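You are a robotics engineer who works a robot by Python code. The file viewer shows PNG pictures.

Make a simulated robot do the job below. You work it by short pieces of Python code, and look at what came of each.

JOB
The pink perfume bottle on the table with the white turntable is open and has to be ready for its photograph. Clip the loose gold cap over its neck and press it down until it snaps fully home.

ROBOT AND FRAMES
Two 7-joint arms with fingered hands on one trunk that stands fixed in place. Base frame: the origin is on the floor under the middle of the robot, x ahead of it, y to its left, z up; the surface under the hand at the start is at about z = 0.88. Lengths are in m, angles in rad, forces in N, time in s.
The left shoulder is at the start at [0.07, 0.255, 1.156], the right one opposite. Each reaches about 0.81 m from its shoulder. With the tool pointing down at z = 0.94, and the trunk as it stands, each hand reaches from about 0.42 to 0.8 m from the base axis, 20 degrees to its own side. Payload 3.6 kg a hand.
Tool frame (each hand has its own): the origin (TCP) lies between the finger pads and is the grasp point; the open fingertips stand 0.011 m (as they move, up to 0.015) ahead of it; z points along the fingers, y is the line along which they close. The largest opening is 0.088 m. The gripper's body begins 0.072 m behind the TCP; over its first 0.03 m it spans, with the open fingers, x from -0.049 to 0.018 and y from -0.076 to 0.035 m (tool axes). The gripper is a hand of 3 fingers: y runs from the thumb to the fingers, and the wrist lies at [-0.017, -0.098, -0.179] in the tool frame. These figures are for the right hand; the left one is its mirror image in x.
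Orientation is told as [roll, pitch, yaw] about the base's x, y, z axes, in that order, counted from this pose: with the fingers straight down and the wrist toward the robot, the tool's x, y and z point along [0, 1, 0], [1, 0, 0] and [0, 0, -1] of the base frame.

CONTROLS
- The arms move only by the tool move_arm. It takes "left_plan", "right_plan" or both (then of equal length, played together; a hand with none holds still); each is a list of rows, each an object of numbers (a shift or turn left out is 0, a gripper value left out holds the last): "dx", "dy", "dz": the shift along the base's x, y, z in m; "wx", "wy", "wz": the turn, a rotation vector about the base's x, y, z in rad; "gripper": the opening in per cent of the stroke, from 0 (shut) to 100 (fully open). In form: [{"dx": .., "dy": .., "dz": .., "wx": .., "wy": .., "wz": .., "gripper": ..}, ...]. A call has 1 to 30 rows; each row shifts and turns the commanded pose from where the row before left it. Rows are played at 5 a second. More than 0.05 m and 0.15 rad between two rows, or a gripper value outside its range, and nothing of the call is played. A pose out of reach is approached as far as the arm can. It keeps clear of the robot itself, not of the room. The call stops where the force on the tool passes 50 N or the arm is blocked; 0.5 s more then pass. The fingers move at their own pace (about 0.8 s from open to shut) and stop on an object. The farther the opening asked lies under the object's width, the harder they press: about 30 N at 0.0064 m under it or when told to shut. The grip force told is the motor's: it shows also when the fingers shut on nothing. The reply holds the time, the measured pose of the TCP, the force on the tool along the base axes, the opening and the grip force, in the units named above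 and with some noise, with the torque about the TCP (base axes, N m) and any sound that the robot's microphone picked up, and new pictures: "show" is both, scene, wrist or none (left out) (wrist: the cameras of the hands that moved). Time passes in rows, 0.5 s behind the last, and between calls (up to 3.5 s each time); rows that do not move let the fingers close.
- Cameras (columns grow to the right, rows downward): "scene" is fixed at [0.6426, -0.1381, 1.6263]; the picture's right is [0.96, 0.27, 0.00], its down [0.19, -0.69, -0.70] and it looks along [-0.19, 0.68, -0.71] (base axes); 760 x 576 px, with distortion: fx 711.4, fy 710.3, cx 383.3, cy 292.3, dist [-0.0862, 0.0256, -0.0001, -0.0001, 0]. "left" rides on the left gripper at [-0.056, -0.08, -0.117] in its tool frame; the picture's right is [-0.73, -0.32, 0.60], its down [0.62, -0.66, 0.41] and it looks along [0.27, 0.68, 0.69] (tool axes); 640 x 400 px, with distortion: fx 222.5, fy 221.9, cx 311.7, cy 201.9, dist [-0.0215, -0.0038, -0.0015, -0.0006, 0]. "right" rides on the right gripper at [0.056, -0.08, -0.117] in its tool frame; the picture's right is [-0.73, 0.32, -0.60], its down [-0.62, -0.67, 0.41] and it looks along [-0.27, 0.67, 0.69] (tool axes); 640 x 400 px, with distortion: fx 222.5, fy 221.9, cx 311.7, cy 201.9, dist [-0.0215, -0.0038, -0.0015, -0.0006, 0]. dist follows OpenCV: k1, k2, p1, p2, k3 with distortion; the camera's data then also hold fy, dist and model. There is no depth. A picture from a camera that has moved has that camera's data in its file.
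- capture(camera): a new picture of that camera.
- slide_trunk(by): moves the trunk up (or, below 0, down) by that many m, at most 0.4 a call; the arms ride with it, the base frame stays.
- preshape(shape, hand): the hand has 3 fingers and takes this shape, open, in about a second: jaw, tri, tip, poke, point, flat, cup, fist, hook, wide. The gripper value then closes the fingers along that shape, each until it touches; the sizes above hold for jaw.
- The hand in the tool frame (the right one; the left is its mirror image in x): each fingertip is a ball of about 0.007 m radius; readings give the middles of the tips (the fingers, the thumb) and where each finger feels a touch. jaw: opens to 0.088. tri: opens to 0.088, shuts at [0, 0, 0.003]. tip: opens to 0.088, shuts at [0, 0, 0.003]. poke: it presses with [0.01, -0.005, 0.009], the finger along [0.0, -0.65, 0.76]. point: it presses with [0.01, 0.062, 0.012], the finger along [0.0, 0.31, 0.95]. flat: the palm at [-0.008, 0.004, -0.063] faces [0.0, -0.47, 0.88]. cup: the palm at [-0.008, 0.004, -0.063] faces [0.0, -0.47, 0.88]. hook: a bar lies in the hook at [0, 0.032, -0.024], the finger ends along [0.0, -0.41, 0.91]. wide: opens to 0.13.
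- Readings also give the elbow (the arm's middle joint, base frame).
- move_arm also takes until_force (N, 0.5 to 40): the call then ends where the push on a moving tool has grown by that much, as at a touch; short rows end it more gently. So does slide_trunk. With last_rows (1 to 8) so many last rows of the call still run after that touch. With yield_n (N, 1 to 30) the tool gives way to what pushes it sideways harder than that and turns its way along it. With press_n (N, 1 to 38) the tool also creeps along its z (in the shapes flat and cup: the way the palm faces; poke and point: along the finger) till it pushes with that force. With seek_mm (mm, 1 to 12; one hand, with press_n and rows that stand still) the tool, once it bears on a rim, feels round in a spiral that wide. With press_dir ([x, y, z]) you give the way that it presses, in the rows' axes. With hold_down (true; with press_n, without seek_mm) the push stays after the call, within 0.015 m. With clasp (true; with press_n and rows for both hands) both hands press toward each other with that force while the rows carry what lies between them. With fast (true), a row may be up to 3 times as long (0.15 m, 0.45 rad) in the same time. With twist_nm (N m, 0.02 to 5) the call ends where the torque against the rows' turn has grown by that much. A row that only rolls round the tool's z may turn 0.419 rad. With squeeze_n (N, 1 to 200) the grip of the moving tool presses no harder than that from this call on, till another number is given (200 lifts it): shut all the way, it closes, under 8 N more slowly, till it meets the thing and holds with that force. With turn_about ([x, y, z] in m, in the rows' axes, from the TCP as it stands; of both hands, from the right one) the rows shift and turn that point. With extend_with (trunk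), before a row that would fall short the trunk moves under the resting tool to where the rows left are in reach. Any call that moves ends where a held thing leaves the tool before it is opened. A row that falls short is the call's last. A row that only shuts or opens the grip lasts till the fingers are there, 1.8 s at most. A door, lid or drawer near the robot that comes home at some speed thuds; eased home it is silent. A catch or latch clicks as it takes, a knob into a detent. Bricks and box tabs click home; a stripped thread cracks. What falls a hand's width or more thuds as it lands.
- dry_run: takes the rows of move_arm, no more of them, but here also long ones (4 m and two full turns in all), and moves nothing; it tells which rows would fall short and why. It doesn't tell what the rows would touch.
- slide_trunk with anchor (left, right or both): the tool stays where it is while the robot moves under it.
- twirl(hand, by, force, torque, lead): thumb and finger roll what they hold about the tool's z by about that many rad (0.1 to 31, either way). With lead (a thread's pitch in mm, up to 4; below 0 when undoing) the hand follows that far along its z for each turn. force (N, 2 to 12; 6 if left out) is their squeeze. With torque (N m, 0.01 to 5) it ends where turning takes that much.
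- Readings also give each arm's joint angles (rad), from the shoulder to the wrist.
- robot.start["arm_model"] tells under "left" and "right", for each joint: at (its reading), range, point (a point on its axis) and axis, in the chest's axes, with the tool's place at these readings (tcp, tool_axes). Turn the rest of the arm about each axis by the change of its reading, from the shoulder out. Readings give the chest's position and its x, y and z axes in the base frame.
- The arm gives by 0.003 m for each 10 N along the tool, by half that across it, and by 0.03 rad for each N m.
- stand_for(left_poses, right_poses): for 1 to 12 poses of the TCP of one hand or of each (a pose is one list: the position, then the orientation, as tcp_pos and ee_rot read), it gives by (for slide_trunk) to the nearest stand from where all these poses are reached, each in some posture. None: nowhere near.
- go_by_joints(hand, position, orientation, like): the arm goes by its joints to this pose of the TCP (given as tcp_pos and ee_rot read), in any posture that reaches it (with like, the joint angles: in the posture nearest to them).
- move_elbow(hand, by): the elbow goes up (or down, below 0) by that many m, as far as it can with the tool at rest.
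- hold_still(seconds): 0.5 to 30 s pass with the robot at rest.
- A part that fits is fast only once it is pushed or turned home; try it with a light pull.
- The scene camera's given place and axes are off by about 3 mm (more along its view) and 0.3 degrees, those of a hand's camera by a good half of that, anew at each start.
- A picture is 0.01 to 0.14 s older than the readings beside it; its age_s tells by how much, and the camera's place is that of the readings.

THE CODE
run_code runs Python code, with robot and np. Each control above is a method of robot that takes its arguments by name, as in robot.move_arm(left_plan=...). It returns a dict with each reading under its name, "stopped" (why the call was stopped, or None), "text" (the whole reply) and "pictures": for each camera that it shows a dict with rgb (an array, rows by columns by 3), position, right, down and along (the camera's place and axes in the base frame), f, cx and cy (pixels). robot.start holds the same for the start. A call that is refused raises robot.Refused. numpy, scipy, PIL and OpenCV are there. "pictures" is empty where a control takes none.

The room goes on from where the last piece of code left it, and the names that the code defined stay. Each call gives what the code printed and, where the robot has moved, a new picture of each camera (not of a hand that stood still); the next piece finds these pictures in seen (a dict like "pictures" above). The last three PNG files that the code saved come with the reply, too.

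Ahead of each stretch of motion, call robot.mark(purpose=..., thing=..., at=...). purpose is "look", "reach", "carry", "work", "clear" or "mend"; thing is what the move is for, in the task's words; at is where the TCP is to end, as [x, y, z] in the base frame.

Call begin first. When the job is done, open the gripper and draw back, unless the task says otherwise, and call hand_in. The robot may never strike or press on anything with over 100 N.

Request:
begin()

```text
The code runs in /workdir/runs/start0.
time: 0.0
left_tcp_pos: [0.2995, 0.4452, 1.1393]
left_ee_rot: [-0.001, 0.001, 0.0]
left_wrist_force: [0.8, -0.1, 0.6]
left_wrist_torque: [-0.03, -0.01, -0.02]
left_gripper_width: 0.0876
left_finger_force: 0.2
left_shape: jaw
left_fingertips: [[-0.0097, 0.0513, 0.0028], [0.0101, 0.051, 0.0026], [0.0003, -0.0508, 0.0012]]
left_joint angles: [0.037, 1.232, 1.122, 2.327, 1.627, -1.995, 0.489]
left_elbow: [0.0758, 0.5611, 1.0758]
right_tcp_pos: [0.4074, 0.0755, 1.1661]
right_ee_rot: [-0.001, 0.0, 0.001]
right_wrist_force: [0.2, -0.2, -0.5]
right_wrist_torque: [-0.01, -0.02, 0.02]
right_gripper_width: 0.0878
right_finger_force: 0.2
right_shape: jaw
right_fingertips: [[0.0102, 0.0507, 0.0033], [-0.0098, 0.0513, 0.0038], [-0.0001, -0.0507, 0.0021]]
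right_joint angles: [2.126, -0.009, -1.325, 1.724, -1.761, 1.845, -1.461]
right_elbow: [0.3514, -0.2238, 1.2916]
trunk travel left (down, up): [-0.3, 0.457]
chest position: [0.0531, 0.0009, 1.1582]
chest axes: [[0.9912, -0.0004, -0.1324], [0.0002, 1.0, -0.0016], [0.1324, 0.0015, 0.9912]]
at 0 s; pictures: scene, right, left
```

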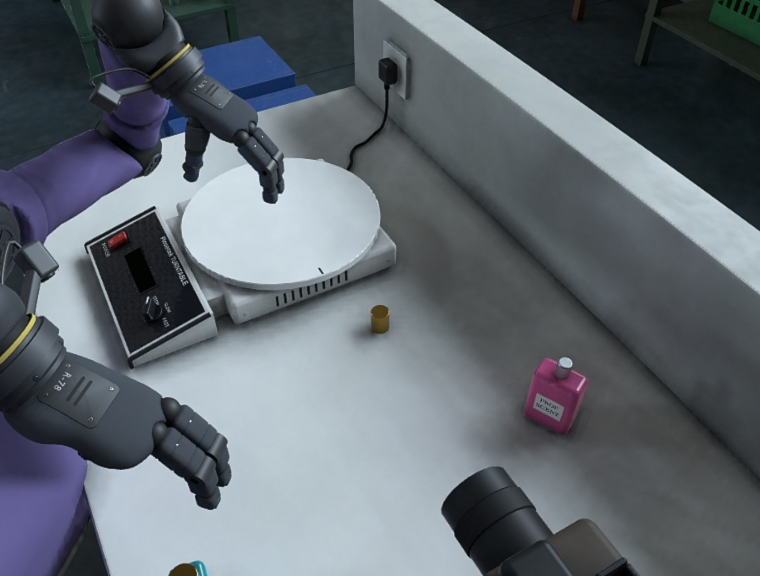

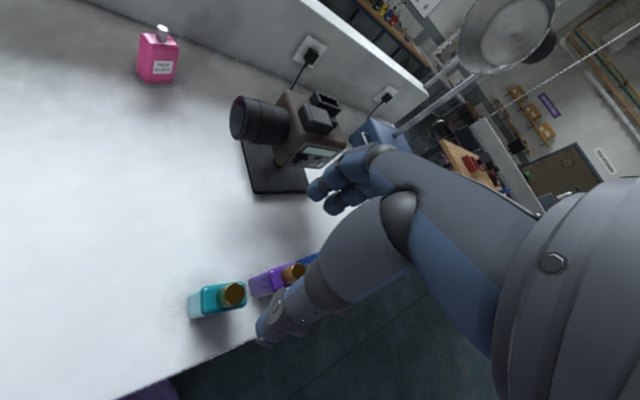

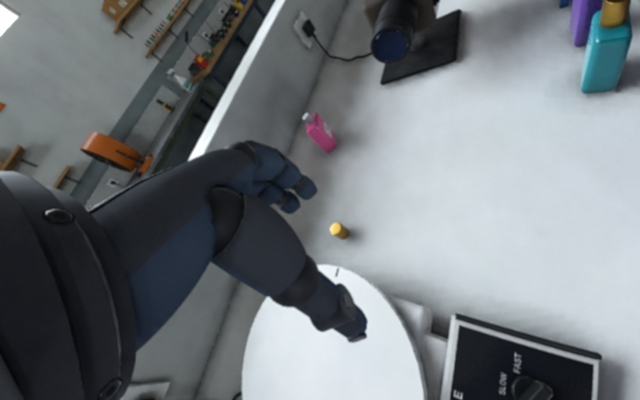

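```python
import cv2, numpy as np
from PIL import Image
print(robot.start.keys())
P=robot.start['pictures']
for k,v in P.items():
    print(k,{a:(b if a!='rgb' else b.shape) for a,b in v.items()})
def crop(pic,x0,y0,x1,y1,s,name):
    im=pic['rgb'][y0:y1,x0:x1]
    im=cv2.resize(im,None,fx=s,fy=s,interpolation=cv2.INTER_CUBIC)
    Image.fromarray(im).save(name)
crop(P['scene'],350,290,410,350,14,'a.png')
crop(P['scene'],505,345,605,445,9,'b.png')
crop(P['left'],280,95,380,255,6,'c.png')
print(robot.start['arm_model'])
```

```text
dict_keys(['stopped', 'text', 'time', 'left_tcp_pos', 'left_ee_rot', 'left_wrist_force', 'left_wrist_torque', 'left_gripper_width', 'left_finger_force', 'left_shape', 'left_fingertips', 'left_joint angles', 'left_elbow', 'right_tcp_pos', 'right_ee_rot', 'right_wrist_force', 'right_wrist_torque', 'right_gripper_width', 'right_finger_force', 'right_shape', 'right_fingertips', 'right_joint angles', 'right_elbow', 'trunk travel left (down, up)', 'chest position', 'chest axes', 'pictures', 'arm_model'])
scene {'position': array([ 0.6426, -0.1381,  1.6263]), 'right': array([0.9625, 0.2711, 0.    ]), 'down': array([ 0.1932, -0.6858, -0.7017]), 'along': array([-0.1902,  0.6754, -0.7125]), 'f': 711.4, 'cx': 383.3, 'cy': 292.3, 'fy': 710.3, 'dist': array([-0.0862,  0.0256, -0.0001, -0.0001,  0.    ]), 'model': 'radial', 'age_s': 0.118, 'rgb': (576, 760, 3)}
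right {'position': array([0.3281, 0.131 , 1.2829]), 'right': array([ 0.3198, -0.7344,  0.5987]), 'down': array([-0.666 , -0.6236, -0.4093]), 'along': array([ 0.674 , -0.2679, -0.6885]), 'f': 222.5, 'cx': 311.7, 'cy': 201.9, 'fy': 221.9, 'dist': array([-0.0215, -0.0038, -0.0015, -0.0006,  0.    ]), 'model': 'radial', 'age_s': 0.128, 'rgb': (400, 640, 3)}
left {'position': array([0.2188, 0.3889, 1.2569]), 'right': array([-0.3199, -0.7346, -0.5983]), 'down': array([-0.6649,  0.624 , -0.4106]), 'along': array([ 0.675 ,  0.2665, -0.688 ]), 'f': 222.5, 'cx': 311.7, 'cy': 201.9, 'fy': 221.9, 'dist': array([-0.0215, -0.0038, -0.0015, -0.0006,  0.    ]), 'model': 'radial', 'age_s': 0.12, 'rgb': (400, 640, 3)}
{'left': {'at': [0.03613, 1.23308, 1.12207, 2.32583, 1.6263, -1.99421, 0.48922], 'range': [[-1.15192, 2.96706], [-0.40143, 2.56563], [-2.56563, 2.56563], [0.03491, 2.51327], [-2.86234, 2.86234], [-2.00713, 2.00713], [-3.00197, 3.00197]], 'point': [[0.0168, 0.1848, 0.0008], [0.0168, 0.2528, 0.001], [0.0179, 0.3412, -0.0299], [0.0324, 0.556, -0.0766], [0.0667, 0.5423, 0.0127], [0.1222, 0.4581, 0.1805], [0.1608, 0.4581, 0.1415]], 'axis': [[0.0002, -1.0, -0.0015], [0.9992, 0.0001, 0.0389], [-0.0127, -0.944, 0.3297], [0.9162, -0.143, -0.3743], [-0.283, 0.4303, -0.8572], [-0.334, -0.882, -0.3325], [-0.7034, -0.0016, 0.7108]], 'slides': [False, False, False, False, False, False, False], 'tcp': [0.2431, 0.4417, 0.0163], 'tool_axes': [[0.0, 1.0, 0.0022], [0.991, -0.0003, 0.134], [0.134, 0.0022, -0.991]]}, 'right': {'at': [2.12546, -0.0089, -1.32418, 1.72508, -1.76086, 1.84464, -1.46119], 'range': [[-1.15192, 2.96706], [-0.40143, 2.56563], [-2.56563, 2.56563], [0.03491, 2.51327], [-2.86234, 2.86234], [-2.00713, 2.00713], [-3.00197, 3.00197]], 'point': [[0.0169, -0.1884, 0.0003], [0.0169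, -0.2564, 0.0002], [0.0963, -0.2556, 0.0497], [0.2777, -0.2256, 0.1711], [0.277, -0.1328, 0.1984], [0.225, 0.0545, 0.222], [0.2637, 0.0546, 0.1829]], 'axis': [[0.0002, -1.0, -0.0015], [0.5289, 0.0014, -0.8487], [0.8486, 0.0082, 0.5289], [-0.5111, -0.2455, 0.8237], [-0.2655, 0.9566, 0.1204], [-0.7063, -0.1079, -0.6996], [0.7036, 0.002, -0.7106]], 'slides': [False, False, False, False, False, False, False], 'tcp': [0.346, 0.0717, 0.0578], 'tool_axes': [[-0.0004, 1.0, 0.0024], [0.9909, 0.0001, 0.1342], [0.1342, 0.0025, -0.9909]]}}
at 0 s; pictures: a.png, b.png, c.png
```

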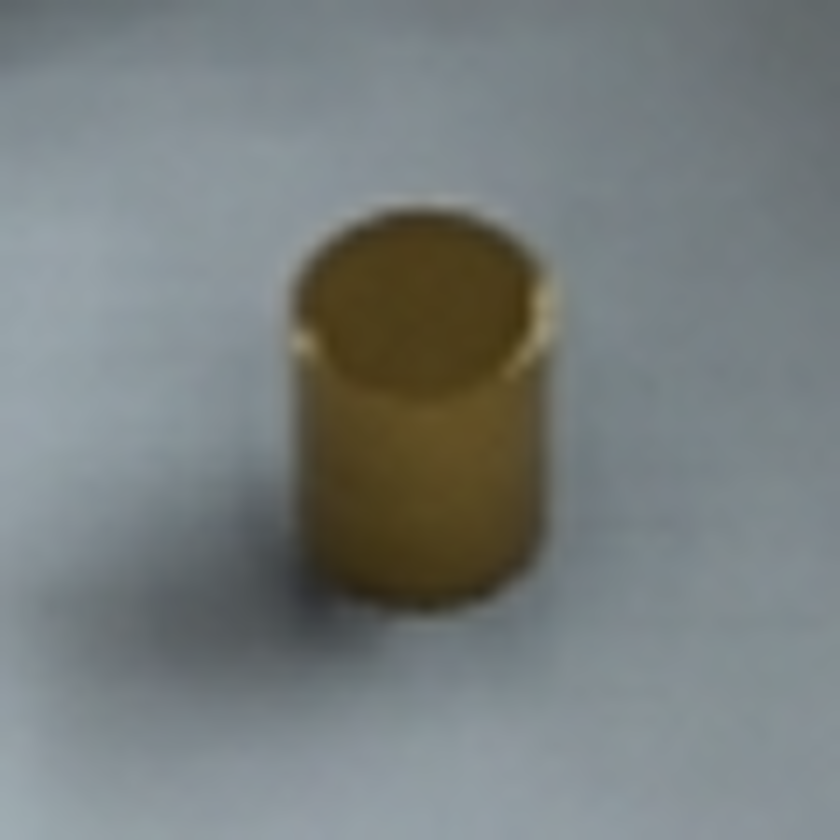

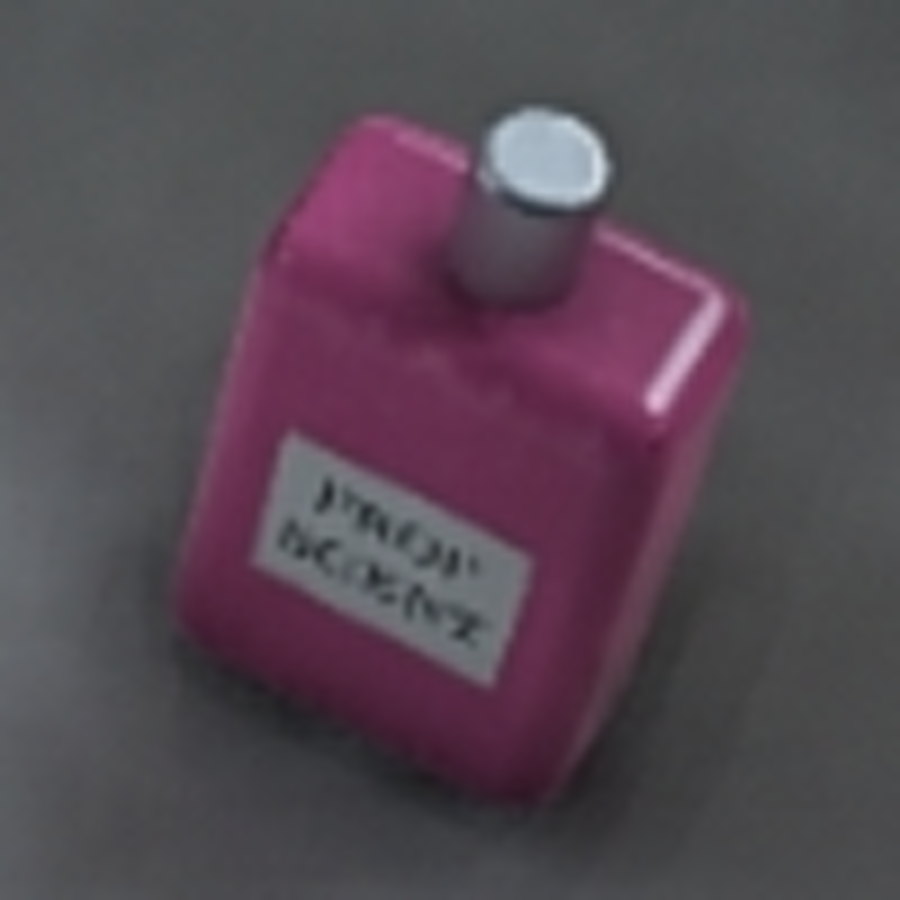

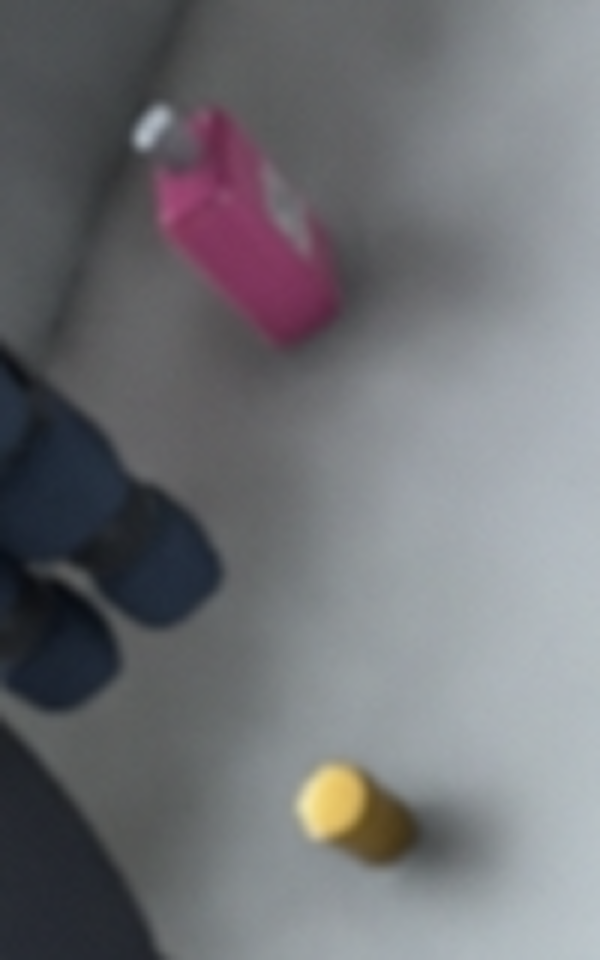

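```python
def K(p): return np.array([[p['f'],0,p['cx']],[0,p['fy'],p['cy']],[0,0,1]])
def Rc(p):
    R=np.array([p['right'],p['down'],p['along']]).T
    u,s,vt=np.linalg.svd(R); return u@vt
def ray(p,uv):
    n=cv2.undistortPointsIter(np.array([[uv]],float),K(p),np.array(p['dist'],float),None,None,(3,50,1e-9))[0,0]
    d=Rc(p)@np.array([n[0],n[1],1]); return np.array(p['position']),d/np.linalg.norm(d)
def proj(p,X):
    X=np.atleast_2d(np.array(X,float)); c=(X-p['position'])@Rc(p)
    uv,_=cv2.projectPoints(c,np.zeros(3),np.zeros(3),K(p),np.array(p['dist'],float)); return uv[:,0]
def tri(obs):
    A=np.zeros((3,3));b=np.zeros(3)
    for p,uv in obs:
        o,d=ray(p,uv);M=np.eye(3)-np.outer(d,d);A+=M;b+=M@o
    X=np.linalg.solve(A,b)
    return X,[np.round(proj(p,X)[0]-uv,2) for p,uv in obs]
def onz(p,uv,z):
    o,d=ray(p,uv);return o+d*(z-o[2])/d[2]
crop(P['right'],125,15,195,95,11,'a.png')
crop(P['right'],180,245,330,330,6,'b.png')
crop(P['left'],555,0,640,100,8,'c.png')
print(tri([(P['scene'],(379.64,311.07)),(P['left'],(335,228))]))
print(tri([(P['scene'],(565.05,362.05)),(P['left'],(305,115.8))]))
print(tri([(P['scene'],(565.05,362.05)),(P['left'],(305,115.8)),(P['right'],(162,28))]))
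```

```text
(array([0.45821617, 0.50020831, 0.91610041]), [array([ 0.41, -0.54]), array([0.48, 0.03])])
(array([0.70488411, 0.41193532, 0.99292446]), [array([ 0.46, -0.79]), array([0.45, 0.02])])
(array([0.70450898, 0.41216377, 0.99132536]), [array([-0.11, -0.13]), array([0.85, 0.62]), array([ 0.5 , -1.35])])
at 0 s; pictures: a.png, b.png, c.png
```

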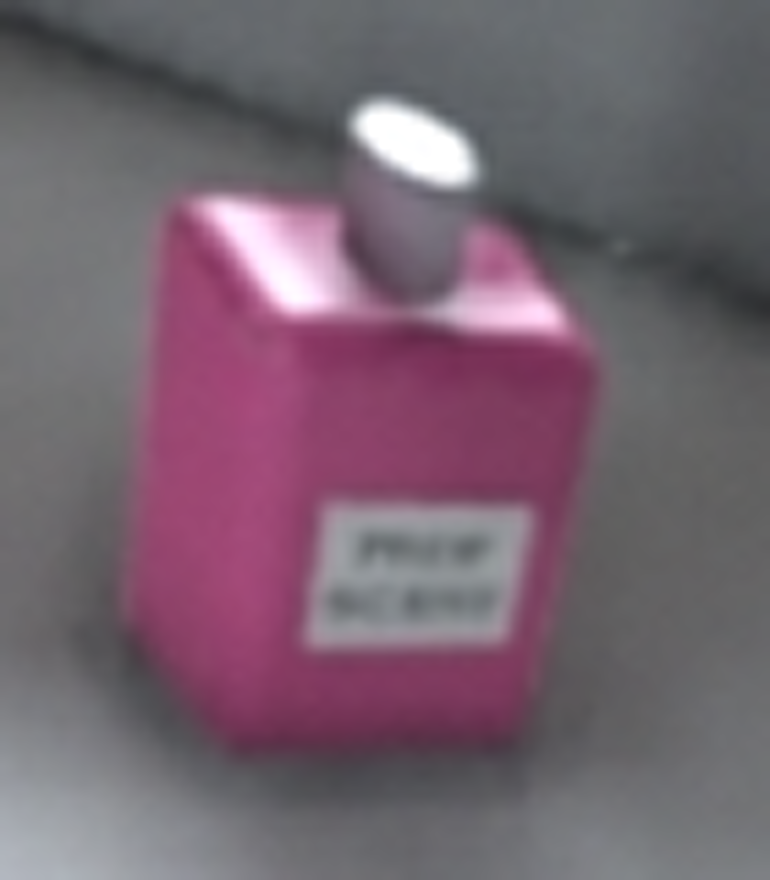

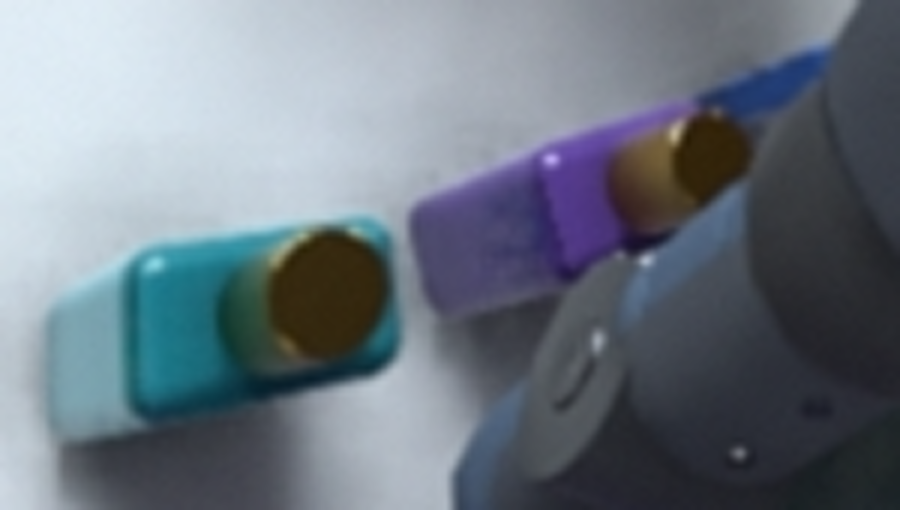

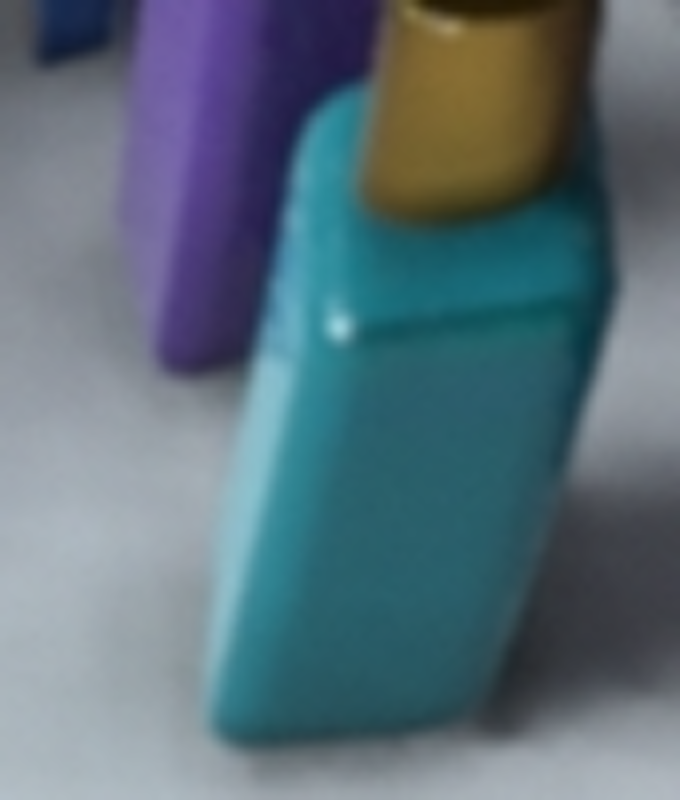

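```python
S=P['scene'];L=P['left'];Rr=P['right']
for n,uv in dict(wall1=(357,88),wall2=(560,280),wall3=(755,475),tt1=(396,266),tt2=(236,324),b1=(524.5,414),b2=(565,433.5),capbottom=(379.7,333)).items():
    print(n,onz(S,uv,0.883).round(4))
# turntable mark
print('mark',tri([(S,(321,271)),(L,(337.5,272))]))
print('bottle bottom corner',tri([(S,(524.7,414.5)),(Rr,(146,83))]))
print('label tl',tri([(S,(505+290/9-.5,345+432/9-.5)),(Rr,(125+328/11-.5,15+503/11-.5))]))
print('label tr',tri([(S,(505+533/9-.5,345+552/9-.5)),(Rr,(125+537/11-.5,15+507/11-.5))]))
print('label bl',tri([(S,(505+251/9-.5,345+563/9-.5)),(Rr,(125+303/11-.5,15+650/11-.5))]))
print('label br',tri([(S,(505+494/9-.5,345+689/9-.5)),(Rr,(125+512/11-.5,15+641/11-.5))]))
print('panel corner',tri([(S,(132,368)),(L,(601,355))]))
print('panel corner2',tri([(S,(215,318)),(L,(452,314))]))
for z in (1.0,1.03,1.06):
    print(z,onz(S,(400,15),z).round(3),onz(S,(755,280),z).round(3))
for yaw in (0,0.3,-0.3):
    print(yaw,robot.stand_for(left_poses=[[0.458,0.5,0.905,0,0,yaw],[0.705,0.412,1.05,0,0,yaw],[0.705,0.412,0.985,0,0,yaw]]))
    print(robot.dry_run(left_plan=[dict(dx=0.458-0.2995,dy=0.5-0.4452,dz=-0.14,wz=yaw),dict(dz=-0.095),dict(dz=0.13),dict(dx=0.247,dy=-0.088),dict(dz=-0.05)])['text'])
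```

```text
wall1 [0.231 1.123 0.883]
wall2 [0.6923 0.6633 0.883 ]
wall3 [0.9556 0.3913 0.883 ]
tt1 [0.4475 0.6259 0.883 ]
tt2 [0.2613 0.4497 0.883 ]
b1 [0.6741 0.4071 0.883 ]
b2 [0.7268 0.3913 0.883 ]
capbottom [0.4609 0.4887 0.883 ]
mark (array([0.36748932, 0.52098461, 0.94800124]), [array([-0.14,  0.17]), array([-0.19, -0.02])])
bottle bottom corner (array([0.6743823 , 0.40587684, 0.88244381]), [array([-0.15,  0.59]), array([-0.24, -0.41])])
label tl (array([0.68152357, 0.40069573, 0.93864957]), [array([-0.07,  0.35]), array([-0.14, -0.26])])
label tr (array([0.71487004, 0.38868407, 0.93947551]), [array([-0.12,  0.58]), array([-0.2, -0.4])])
label bl (array([0.68093849, 0.40112697, 0.90774046]), [array([-0.11,  0.46]), array([-0.18, -0.32])])
label br (array([0.71527883, 0.38809014, 0.90962338]), [array([-0.06,  0.25]), array([-0.09, -0.17])])
panel corner (array([0.16436076, 0.32987363, 0.89438865]), [array([-1.25,  0.09]), array([-2.17, -0.93])])
panel corner2 (array([0.25129743, 0.41874183, 0.92519201]), [array([ 0.12, -0.05]), array([0.16, 0.05])])
1.0 [0.292 1.234 1.   ] [0.93  0.607 1.   ]
1.03 [0.309 1.168 1.03 ] [0.916 0.571 1.03 ]
1.06 [0.325 1.103 1.06 ] [0.902 0.535 1.06 ]
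0 {'stopped': None, 'text': 'by: -0.1', 'by': -0.1, 'pictures': {}}
every row is in reach
left fingertips at the last pose, as now bent (base frame): [[0.755, 0.401, 0.982], [0.755, 0.421, 0.982], [0.653, 0.411, 0.984]]
0.3 {'stopped': None, 'text': 'by: -0.1', 'by': -0.1, 'pictures': {}}
every row is in reach
left fingertips at the last pose, as now bent (base frame): [[0.755, 0.416, 0.982], [0.749, 0.435, 0.982], [0.655, 0.396, 0.984]]
-0.3 {'stopped': None, 'text': 'by: None', 'by': None, 'pictures': {}}
every row is in reach
left fingertips at the last pose, as now bent (base frame): [[0.749, 0.386, 0.982], [0.755, 0.405, 0.982], [0.655, 0.426, 0.984]]
at 0 s; pictures: scene
```

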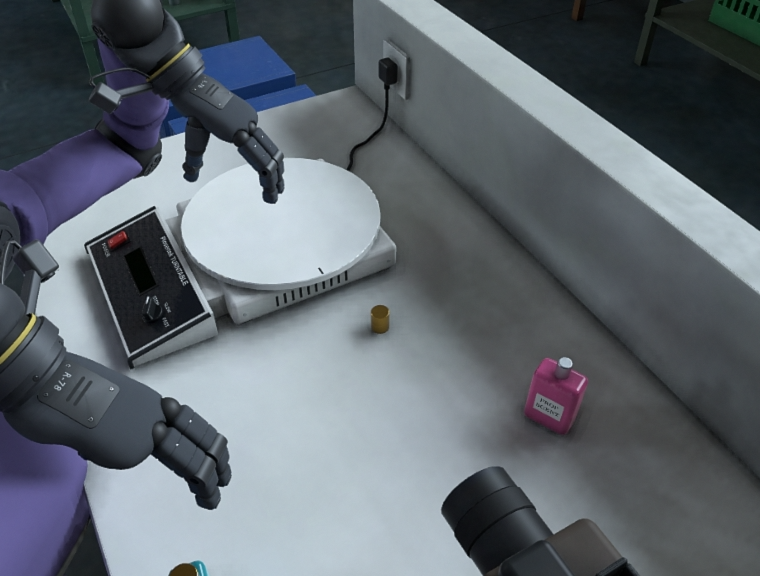

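```python
from scipy.spatial.transform import Rotation as Rot
R0=np.array([[0,1,0],[1,0,0],[0,0,-1]],float).T
def Rtool(e): return Rot.from_euler('xyz',e).as_matrix()@R0
print('lens',tri([(S,(468,492)),(Rr,(238,118)),(L,(390,45))]))
for ex in (0,0.015,0.03,0.045):
    print(ex,robot.dry_run(left_plan=[dict(dx=0.458-0.2995,dy=0.5-0.4452,dz=-0.165,wz=0.4),dict(dz=-0.07),dict(dz=0.13),dict(dx=0.247+ex,dy=-0.088),dict(dz=-0.05)])['text'])
def path_rows(pts,n,rot=(0,0,0),g0=None,g1=None,ease=True):
    # Bezier through control points, eased in and out
    from math import comb
    pts=np.array(pts,float);m=len(pts)-1
    tt=np.linspace(0,1,400)
    B=sum(comb(m,i)*((1-tt)**(m-i)*tt**i)[:,None]*pts[i] for i in range(m+1))
    s=np.r_[0,np.cumsum(np.linalg.norm(np.diff(B,axis=0),axis=1))];s/=max(s[-1],1e-9)
    u=np.linspace(0,1,n+1)
    if ease: u=0.25*u+0.75*(0.5-0.5*np.cos(np.pi*u))
    Q=np.array([np.interp(u,s,B[:,k]) for k in range(3)]).T
    rows=[]
    for i in range(n):
        d=Q[i+1]-Q[i];w=np.array(rot)*(u[i+1]-u[i])
        r=dict(dx=float(d[0]),dy=float(d[1]),dz=float(d[2]),wx=float(w[0]),wy=float(w[1]),wz=float(w[2]))
        if g1 is not None: r['gripper']=float(g0+(g1-g0)*u[i+1])
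        rows.append(r)
    return rows,Q
p0=np.array(robot.start['left_tcp_pos'])
rows,Q=path_rows([p0,[0.458,0.5,1.08],[0.458,0.5,0.955]],10,(0,0,0.4),100,65)
print(Q.round(3)); print(robot.dry_run(left_plan=rows)['text'])
```

```text
lens (array([0.6307954 , 0.20995103, 1.01303418]), [array([ 2.15, -1.83]), array([-0.12, -0.32]), array([ 1.84, -0.19])])
0 every row is in reach
left fingertips at the last pose, as now bent (base frame): [[0.754, 0.421, 0.982], [0.747, 0.44, 0.982], [0.657, 0.391, 0.984]]
0.015 every row is in reach
left fingertips at the last pose, as now bent (base frame): [[0.769, 0.421, 0.982], [0.762, 0.44, 0.982], [0.672, 0.391, 0.984]]
0.03 left hand would fall short: row 4, 5 (row 4: joint 1, 2 at its end (1 is at the shoulder); short by 0.01 m and 0.0 rad; another posture of the arm reaches the last pose; with extend_with the robot looks for a place from which the rows are in reach)
left fingertips at the last pose, as now bent (base frame): [[0.784, 0.421, 0.982], [0.777, 0.44, 0.982], [0.687, 0.391, 0.984]]
0.045 left hand would fall short: row 4, 5 (row 4: joint 1, 2 at its end (1 is at the shoulder); short by 0.025 m and 0.0 rad; another posture of the arm reaches the last pose; with extend_with the robot looks for a place from which the rows are in reach)
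left fingertips at the last pose, as now bent (base frame): [[0.799, 0.421, 0.982], [0.792, 0.44, 0.982], [0.702, 0.391, 0.984]]
[[0.3   0.445 1.139]
 [0.31  0.449 1.135]
 [0.328 0.455 1.127]
 [0.353 0.464 1.115]
 [0.381 0.473 1.097]
 [0.409 0.483 1.074]
 [0.432 0.491 1.045]
 [0.447 0.496 1.015]
 [0.455 0.499 0.987]
 [0.458 0.5   0.967]
 [0.458 0.5   0.955]]
every row is in reach
left fingertips at the last pose, as now bent (base frame): [[0.507, 0.509, 0.953], [0.499, 0.528, 0.953], [0.409, 0.479, 0.955]]
at 0 s; pictures: scene
```

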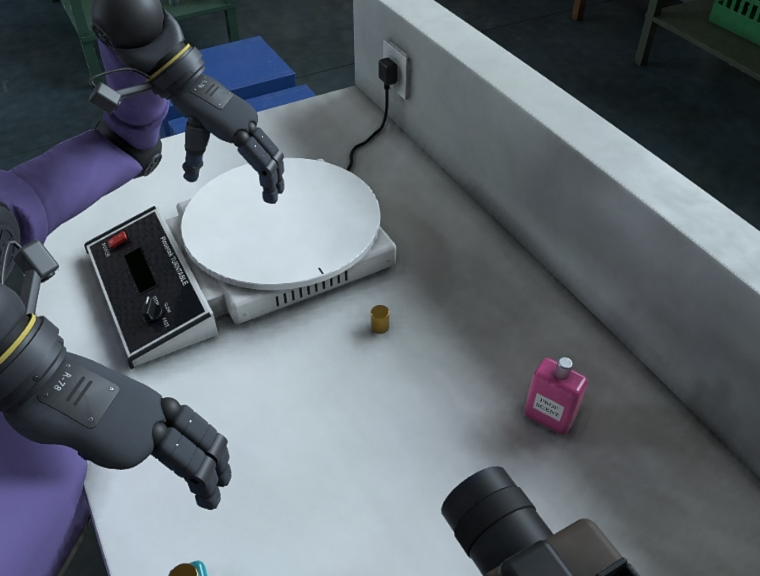

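```python
from scipy.optimize import least_squares
AM=robot.start['arm_model']['left']
def fk(q,cp,ca):
    R=np.eye(3);t=np.zeros(3);pts=[]
    for i in range(7):
        a=np.array(AM['axis'][i]);a/=np.linalg.norm(a);p=np.array(AM['point'][i])
        pts.append(R@p+t)
        Ri=Rot.from_rotvec(a*(q[i]-AM['at'][i])).as_matrix()
        t=t+R@(p-Ri@p);R=R@Ri
    C=np.array(ca).T
    return cp+C@(R@np.array(AM['tcp'])+t),C@R@np.array(AM['tool_axes']).T,[cp+C@x for x in pts]
cp=np.array(robot.start['chest position']);ca=robot.start['chest axes']
lo,hi=np.array(AM['range']).T
def ik(X,yaw,q0,fix=None):
    Rt=Rtool([0,0,yaw])
    def f(q):
        p,R,_=fk(q,cp,ca)
        return np.r_[(p-X)*10,Rot.from_matrix(R@Rt.T).as_rotvec(),1e-3*(q-q0),0 if fix is None else (q[0]-fix)]
    s=least_squares(f,np.clip(q0,lo+1e-4,hi-1e-4),bounds=(lo,hi));return s.x,np.linalg.norm(s.fun[:6])
q=np.array(AM['at'])
for X in ([0.458,0.5,0.955],[0.458,0.5,0.905],[0.58,0.45,1.03],[0.705,0.412,1.035],[0.705,0.412,0.995]):
    q,e=ik(np.array(X),0.4,q);print(X,q.round(2),round(e,4),fk(q,cp,ca)[2][3].round(3))
for f_ in (1.0,1.2,1.4,1.6,1.8,2.0):
    qq,e=ik(np.array([0.705,0.412,0.995]),0.4,q,f_);print(f_,qq.round(2),round(e,4))
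```

```text
[0.458, 0.5, 0.955] [ 0.16  1.08  0.26  2.02  0.81 -1.51  0.63] 0.0 [0.103 0.532 1.016]
[0.458, 0.5, 0.905] [ 0.08  1.01  0.24  2.    0.72 -1.41  0.61] 0.0 [0.09  0.521 0.994]
[0.58, 0.45, 1.03] [ 0.98  0.75 -0.2   1.64  0.55 -1.77  0.48] 0.0 [0.262 0.463 1.025]
[0.705, 0.412, 1.035] [ 1.37  0.46 -0.4   0.97  0.36 -1.5   0.38] 0.0 [0.347 0.383 1.089]
[0.705, 0.412, 0.995] [ 1.28  0.47 -0.4   0.99  0.36 -1.44  0.4 ] 0.0 [0.34  0.385 1.066]
1.0 [ 1.13  0.3   0.    1.17  0.04 -1.44  0.22] 0.1171
1.2 [ 1.22  0.28 -0.    1.03  0.01 -1.48  0.2 ] 0.0209
1.4 [ 1.4   0.62 -0.8   0.99  0.67 -1.35  0.57] 0.0
1.6 [ 1.6   0.71 -1.28  0.99  0.98 -1.2   0.71] 0.0
1.8 [ 1.8   0.72 -1.71  0.99  1.23 -1.06  0.79] 0.0
2.0 [ 2.    0.66 -2.16  0.99  1.53 -0.88  0.83] 0.0
at 0 s; pictures: none, as the robot has not moved
```

```python
robot.mark(purpose="reach",thing="gold cap",at=[0.458,0.5,0.905])
r=robot.move_arm(left_plan=rows,show="both")
print(r['text'])
r1=r
```

```text
time: 3.3
left_tcp_pos: [0.4552, 0.4992, 0.9557]
left_ee_rot: [-0.004, 0.0, 0.399]
left_wrist_force: [0.0, -0.1, -0.2]
left_wrist_torque: [0.02, 0.01, -0.03]
left_gripper_width: 0.055
left_finger_force: 0.0
left_shape: jaw
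left_fingertips: [[-0.0102, 0.0354, 0.0048], [0.0103, 0.0359, 0.0041], [0.0003, -0.0369, 0.002]]
left_joint angles: [-0.354, 1.449, 0.499, 2.054, 0.984, -1.197, 0.904]
left_elbow: [0.0787, 0.5658, 1.1201]
right_tcp_pos: [0.4071, 0.0752, 1.1659]
right_ee_rot: [-0.002, 0.002, 0.001]
right_wrist_force: [-0.1, -0.3, 0.3]
right_wrist_torque: [0.03, -0.02, -0.01]
right_gripper_width: 0.0878
right_finger_force: 0.1
right_shape: jaw
right_fingertips: [[0.0102, 0.0507, 0.0033], [-0.0098, 0.0513, 0.0038], [-0.0001, -0.0507, 0.0021]]
right_joint angles: [2.126, -0.009, -1.323, 1.726, -1.759, 1.847, -1.461]
right_elbow: [0.3514, -0.2238, 1.2916]
left joints allow a turn about the tool's z of: [3.491, -2.793]
trunk travel left (down, up): [-0.3, 0.457]
chest position: [0.0535, 0.0009, 1.1578]
chest axes: [[0.9911, -0.0002, -0.133], [0.0, 1.0, -0.0016], [0.133, 0.0016, 0.9911]]
at 3 s; pictures: scene, left
```

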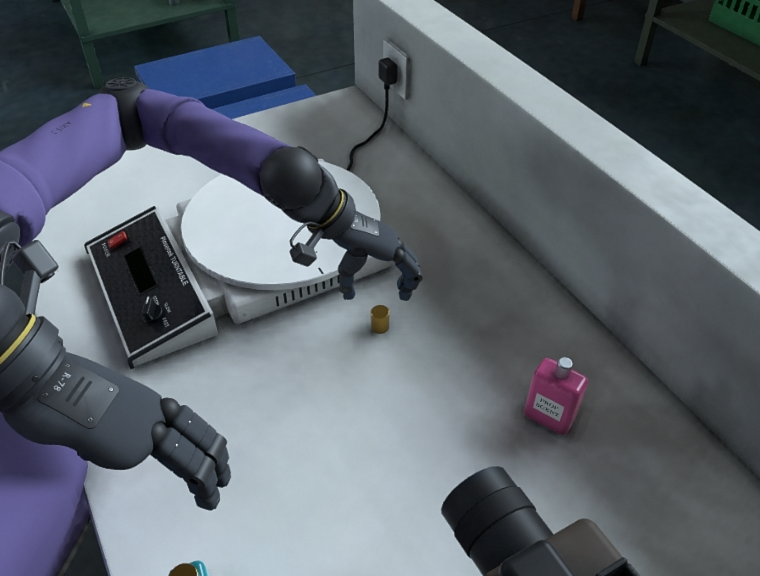

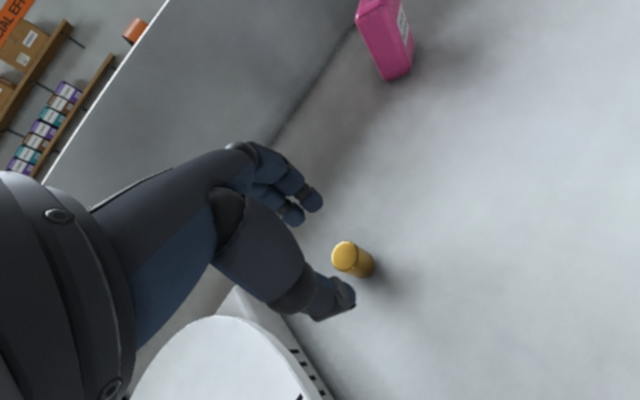

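```python
L1=seen['left'];S1=seen['scene']
print(L1['position'],r1['pictures']['left']['position'])
crop(L1,320,228,390,290,12,'a.png')
crop(S1,325,255,435,345,8,'b.png')
```

```text
[0.4029 0.415  1.0717] [0.4029 0.415  1.0717]
at 3 s; pictures: a.png, b.png
```

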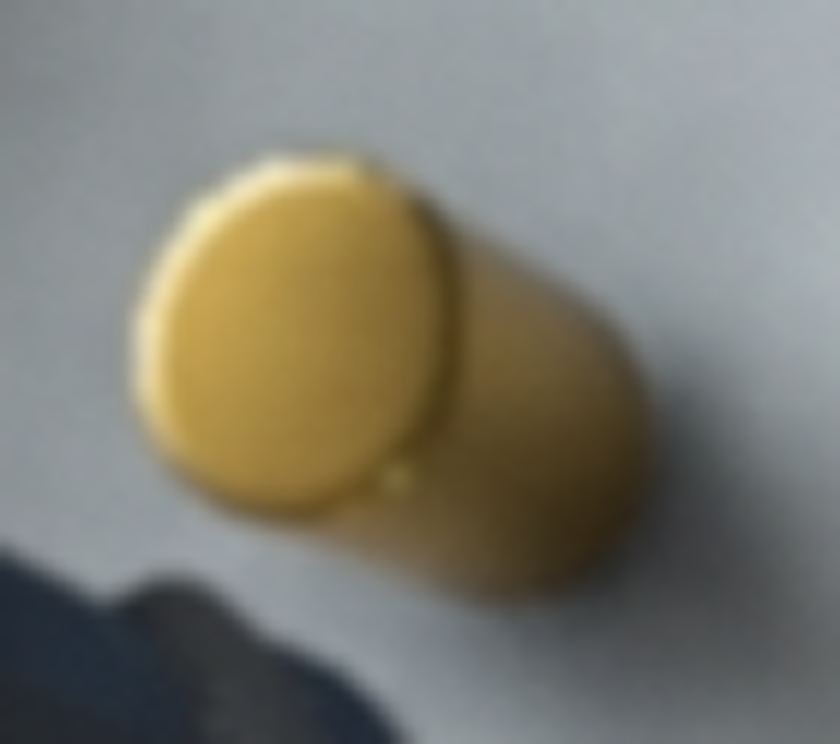

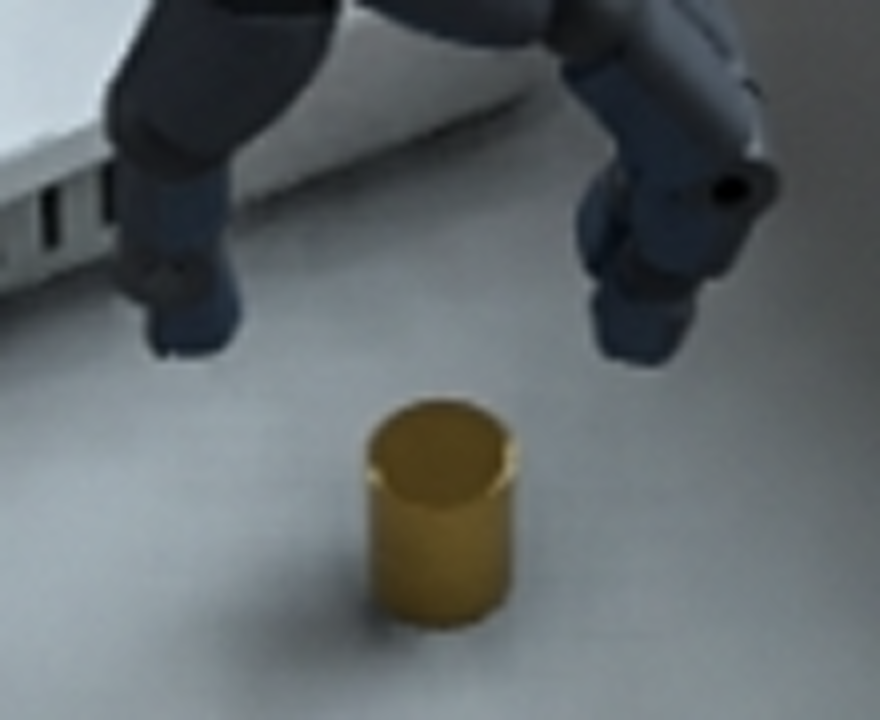

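```python
print(tri([(S,(379.64,311.07)),(L1,(344.25,255.9))]))
print(tri([(S,(379.64,311.07)),(L1,(344.25,255.9)),(L,(335,228))]))
print(tri([(L1,(344.25,255.9)),(L,(335,228))]))
def circ(c,r,ax=(0,0,1),n=72):
    ax=np.array(ax,float);ax/=np.linalg.norm(ax);u=np.cross(ax,[0,1,0]);u/=np.linalg.norm(u);v=np.cross(ax,u)
    t=np.linspace(0,2*np.pi,n,endpoint=False);return np.array(c)+r*(np.cos(t)[:,None]*u+np.sin(t)[:,None]*v)
def overlay(pic,box,s,curves,name,gain=1):
    x0,y0,x1,y1=box
    im=cv2.resize(pic['rgb'][y0:y1,x0:x1],None,fx=s,fy=s,interpolation=cv2.INTER_CUBIC)
    im=np.clip(im.astype(float)*gain,0,255).astype(np.uint8).copy()
    for X,col in curves:
        uv=(proj(pic,X)-[x0,y0]+.5)*s-.5
        if len(uv)==1: cv2.circle(im,tuple(int(a) for a in uv[0]),4,col,-1)
        else: cv2.polylines(im,[np.round(uv).astype(np.int32)],True,col,1,cv2.LINE_AA)
    Image.fromarray(im).save(name)
X=tri([(S,(379.64,311.07)),(L1,(344.25,255.9)),(L,(335,228))])[0]
cs=[(circ(X,0.0125),(255,0,0)),(circ(X-[0,0,0.03],0.0125),(0,255,0))]
overlay(L1,(320,228,390,290),12,cs,'a.png')
Rt=Rtool(r1['left_ee_rot']);tips=np.array(r1['left_tcp_pos'])+np.array(r1['left_fingertips'])@Rt.T
overlay(S1,(325,255,435,345),8,cs+[(circ(t,0.007,S1['along']),(255,255,0)) for t in tips],'b.png',1.5)
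overlay(L1,(260,170,390,330),6,cs+[(circ(t,0.007,t-L1['position']),(255,255,0)) for t in tips],'c.png',1.5)
```

```text
(array([0.45804936, 0.49794492, 0.91688479]), [array([-0.16,  0.21]), array([-0.43, -0.19])])
(array([0.45828281, 0.49952178, 0.91594618]), [array([ 0.32, -0.1 ]), array([-1.59,  0.19]), array([ 0.79, -0.18])])
(array([0.45988366, 0.50078833, 0.91331644]), [array([-1.48, -0.64]), array([0.67, 0.04])])
at 3 s; pictures: a.png, b.png, c.png
```

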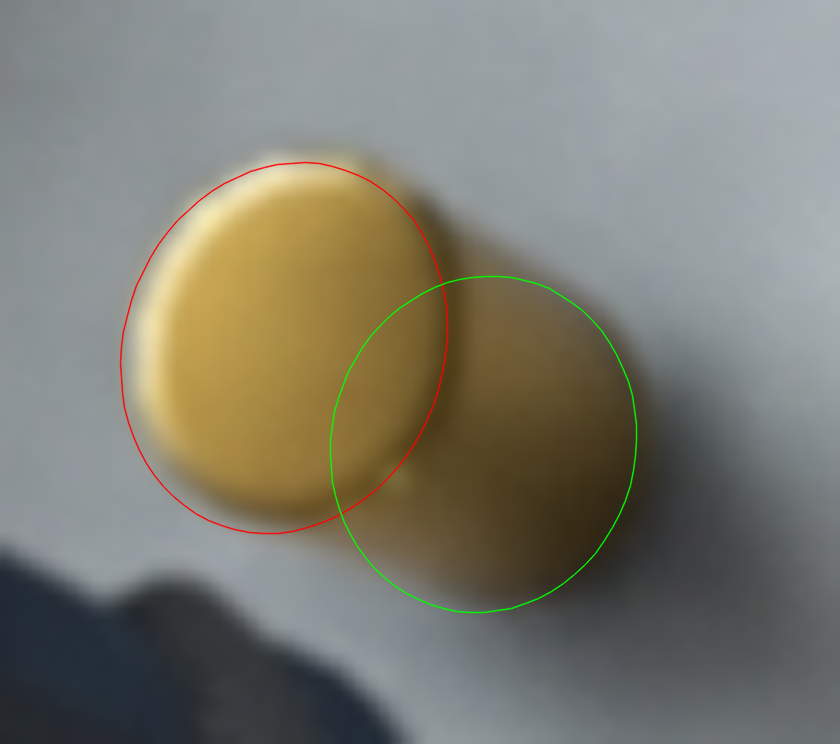

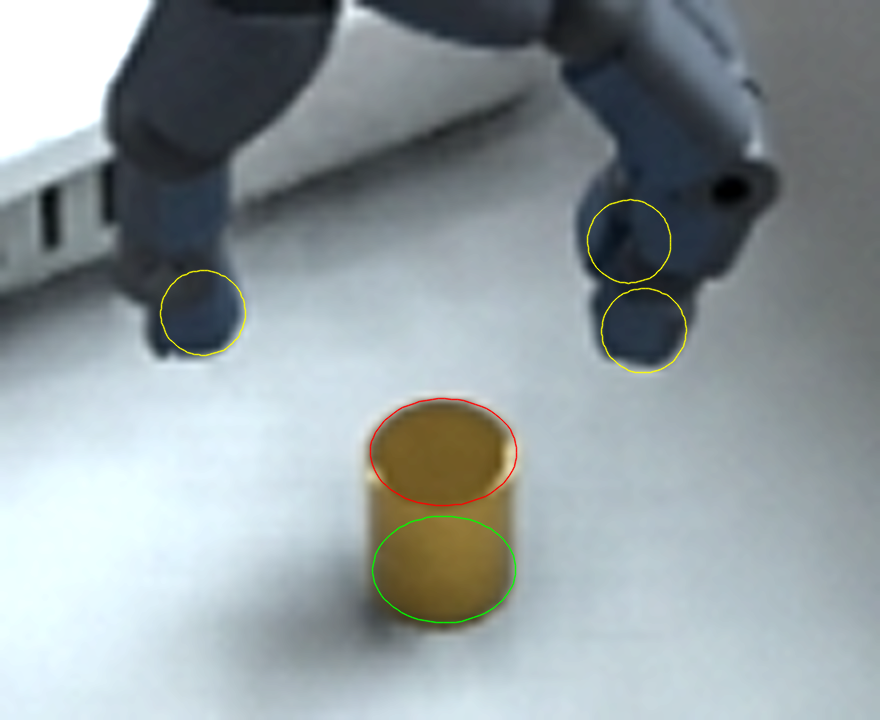

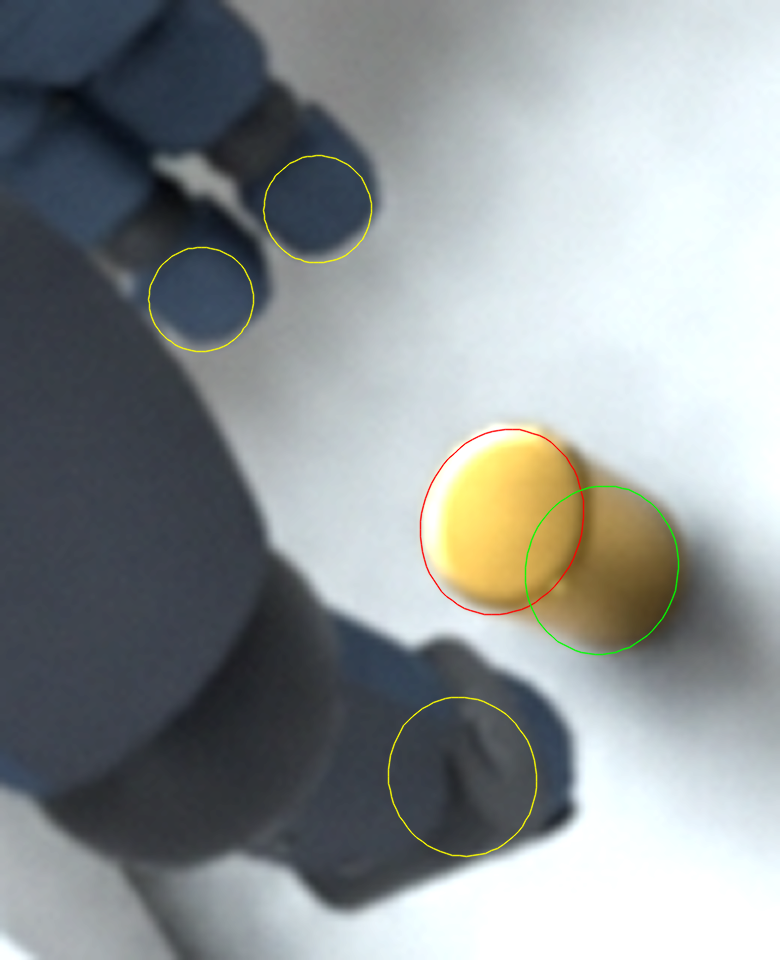

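```python
c=robot.capture(camera='left');print(c['text']);print(c.keys());print(c['pictures']['left']['position'])
```

```text
taken
dict_keys(['stopped', 'text', 'taken', 'pictures'])
[0.4029 0.415  1.0717]
at 3 s; pictures: none, as the robot has not moved
```

```python
def show(r,h='left'):
    print('\n'.join(l for l in r['text'].split('\n') if not l.startswith(('right_','trunk','chest axes'))))
rows,Q=path_rows([[0,0,0],[0.003,0.0003,-0.02],[0.003,0.0003,-0.0485]],5,(0.004,0,0),65,48)
robot.mark(purpose="reach",thing="gold cap",at=[0.459,0.4995,0.907])
r=robot.move_arm(left_plan=rows,show="both");show(r);r2=r
```

```text
time: 4.9
left_tcp_pos: [0.4592, 0.5, 0.9076]
left_ee_rot: [0.005, -0.003, 0.399]
left_wrist_force: [0.7, 0.0, -0.3]
left_wrist_torque: [-0.02, -0.04, -0.03]
left_gripper_width: 0.0423
left_finger_force: 0.0
left_shape: jaw
left_fingertips: [[-0.0096, 0.0295, 0.0043], [0.0101, 0.0286, 0.0036], [0.0003, -0.0297, 0.0028]]
left_joint angles: [-0.403, 1.517, 0.344, 2.016, 0.892, -1.025, 1.028]
left_elbow: [0.0886, 0.5687, 1.1366]
left joints allow a turn about the tool's z of: [3.316, -2.793]
chest position: [0.0535, 0.001, 1.1578]
at 5 s; pictures: scene, left
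```

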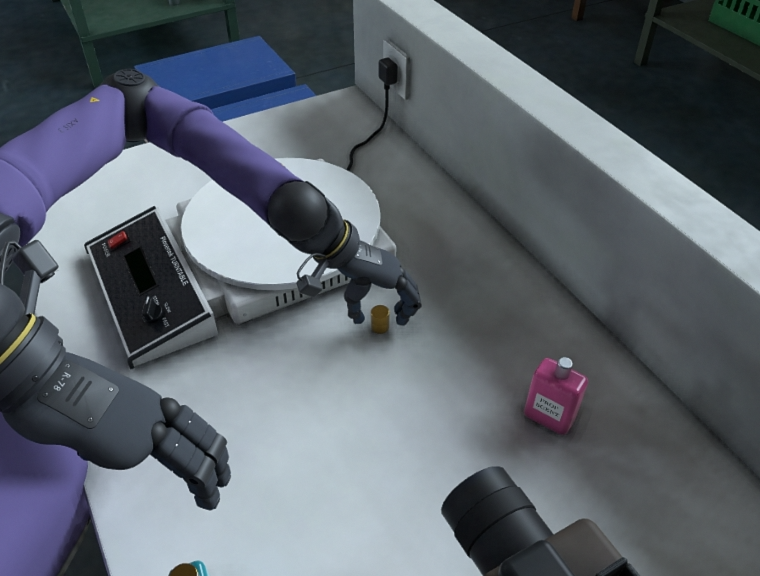

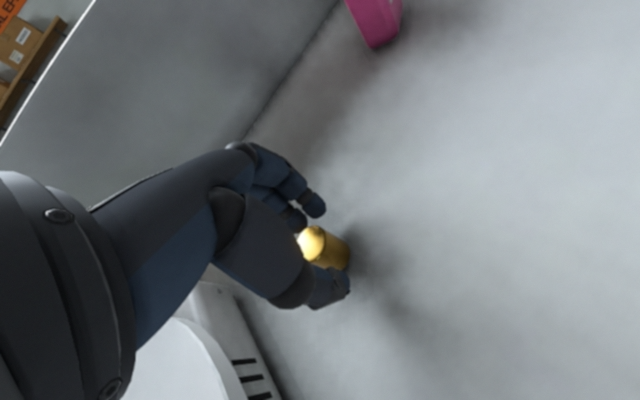

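```python
L2=seen['left'];S2=seen['scene']
def tipsb(r): return np.array(r['left_tcp_pos'])+np.array(r['left_fingertips'])@Rtool(r['left_ee_rot']).T
X=np.array([0.459,0.4995,0.915])
cs=[(circ(X,0.0125),(255,0,0)),(circ(X-[0,0,0.03],0.0125),(0,255,0))]
overlay(S2,(335,275,435,345),9,cs+[(circ(t,0.007,S1['along']),(255,255,0)) for t in tipsb(r2)],'b.png',1.5)
overlay(L2,(265,180,375,320),7,cs+[(circ(t,0.007,t-L2['position']),(255,255,0)) for t in tipsb(r2)],'c.png',1.5)
```

```text
at 5 s; pictures: b.png, c.png
```

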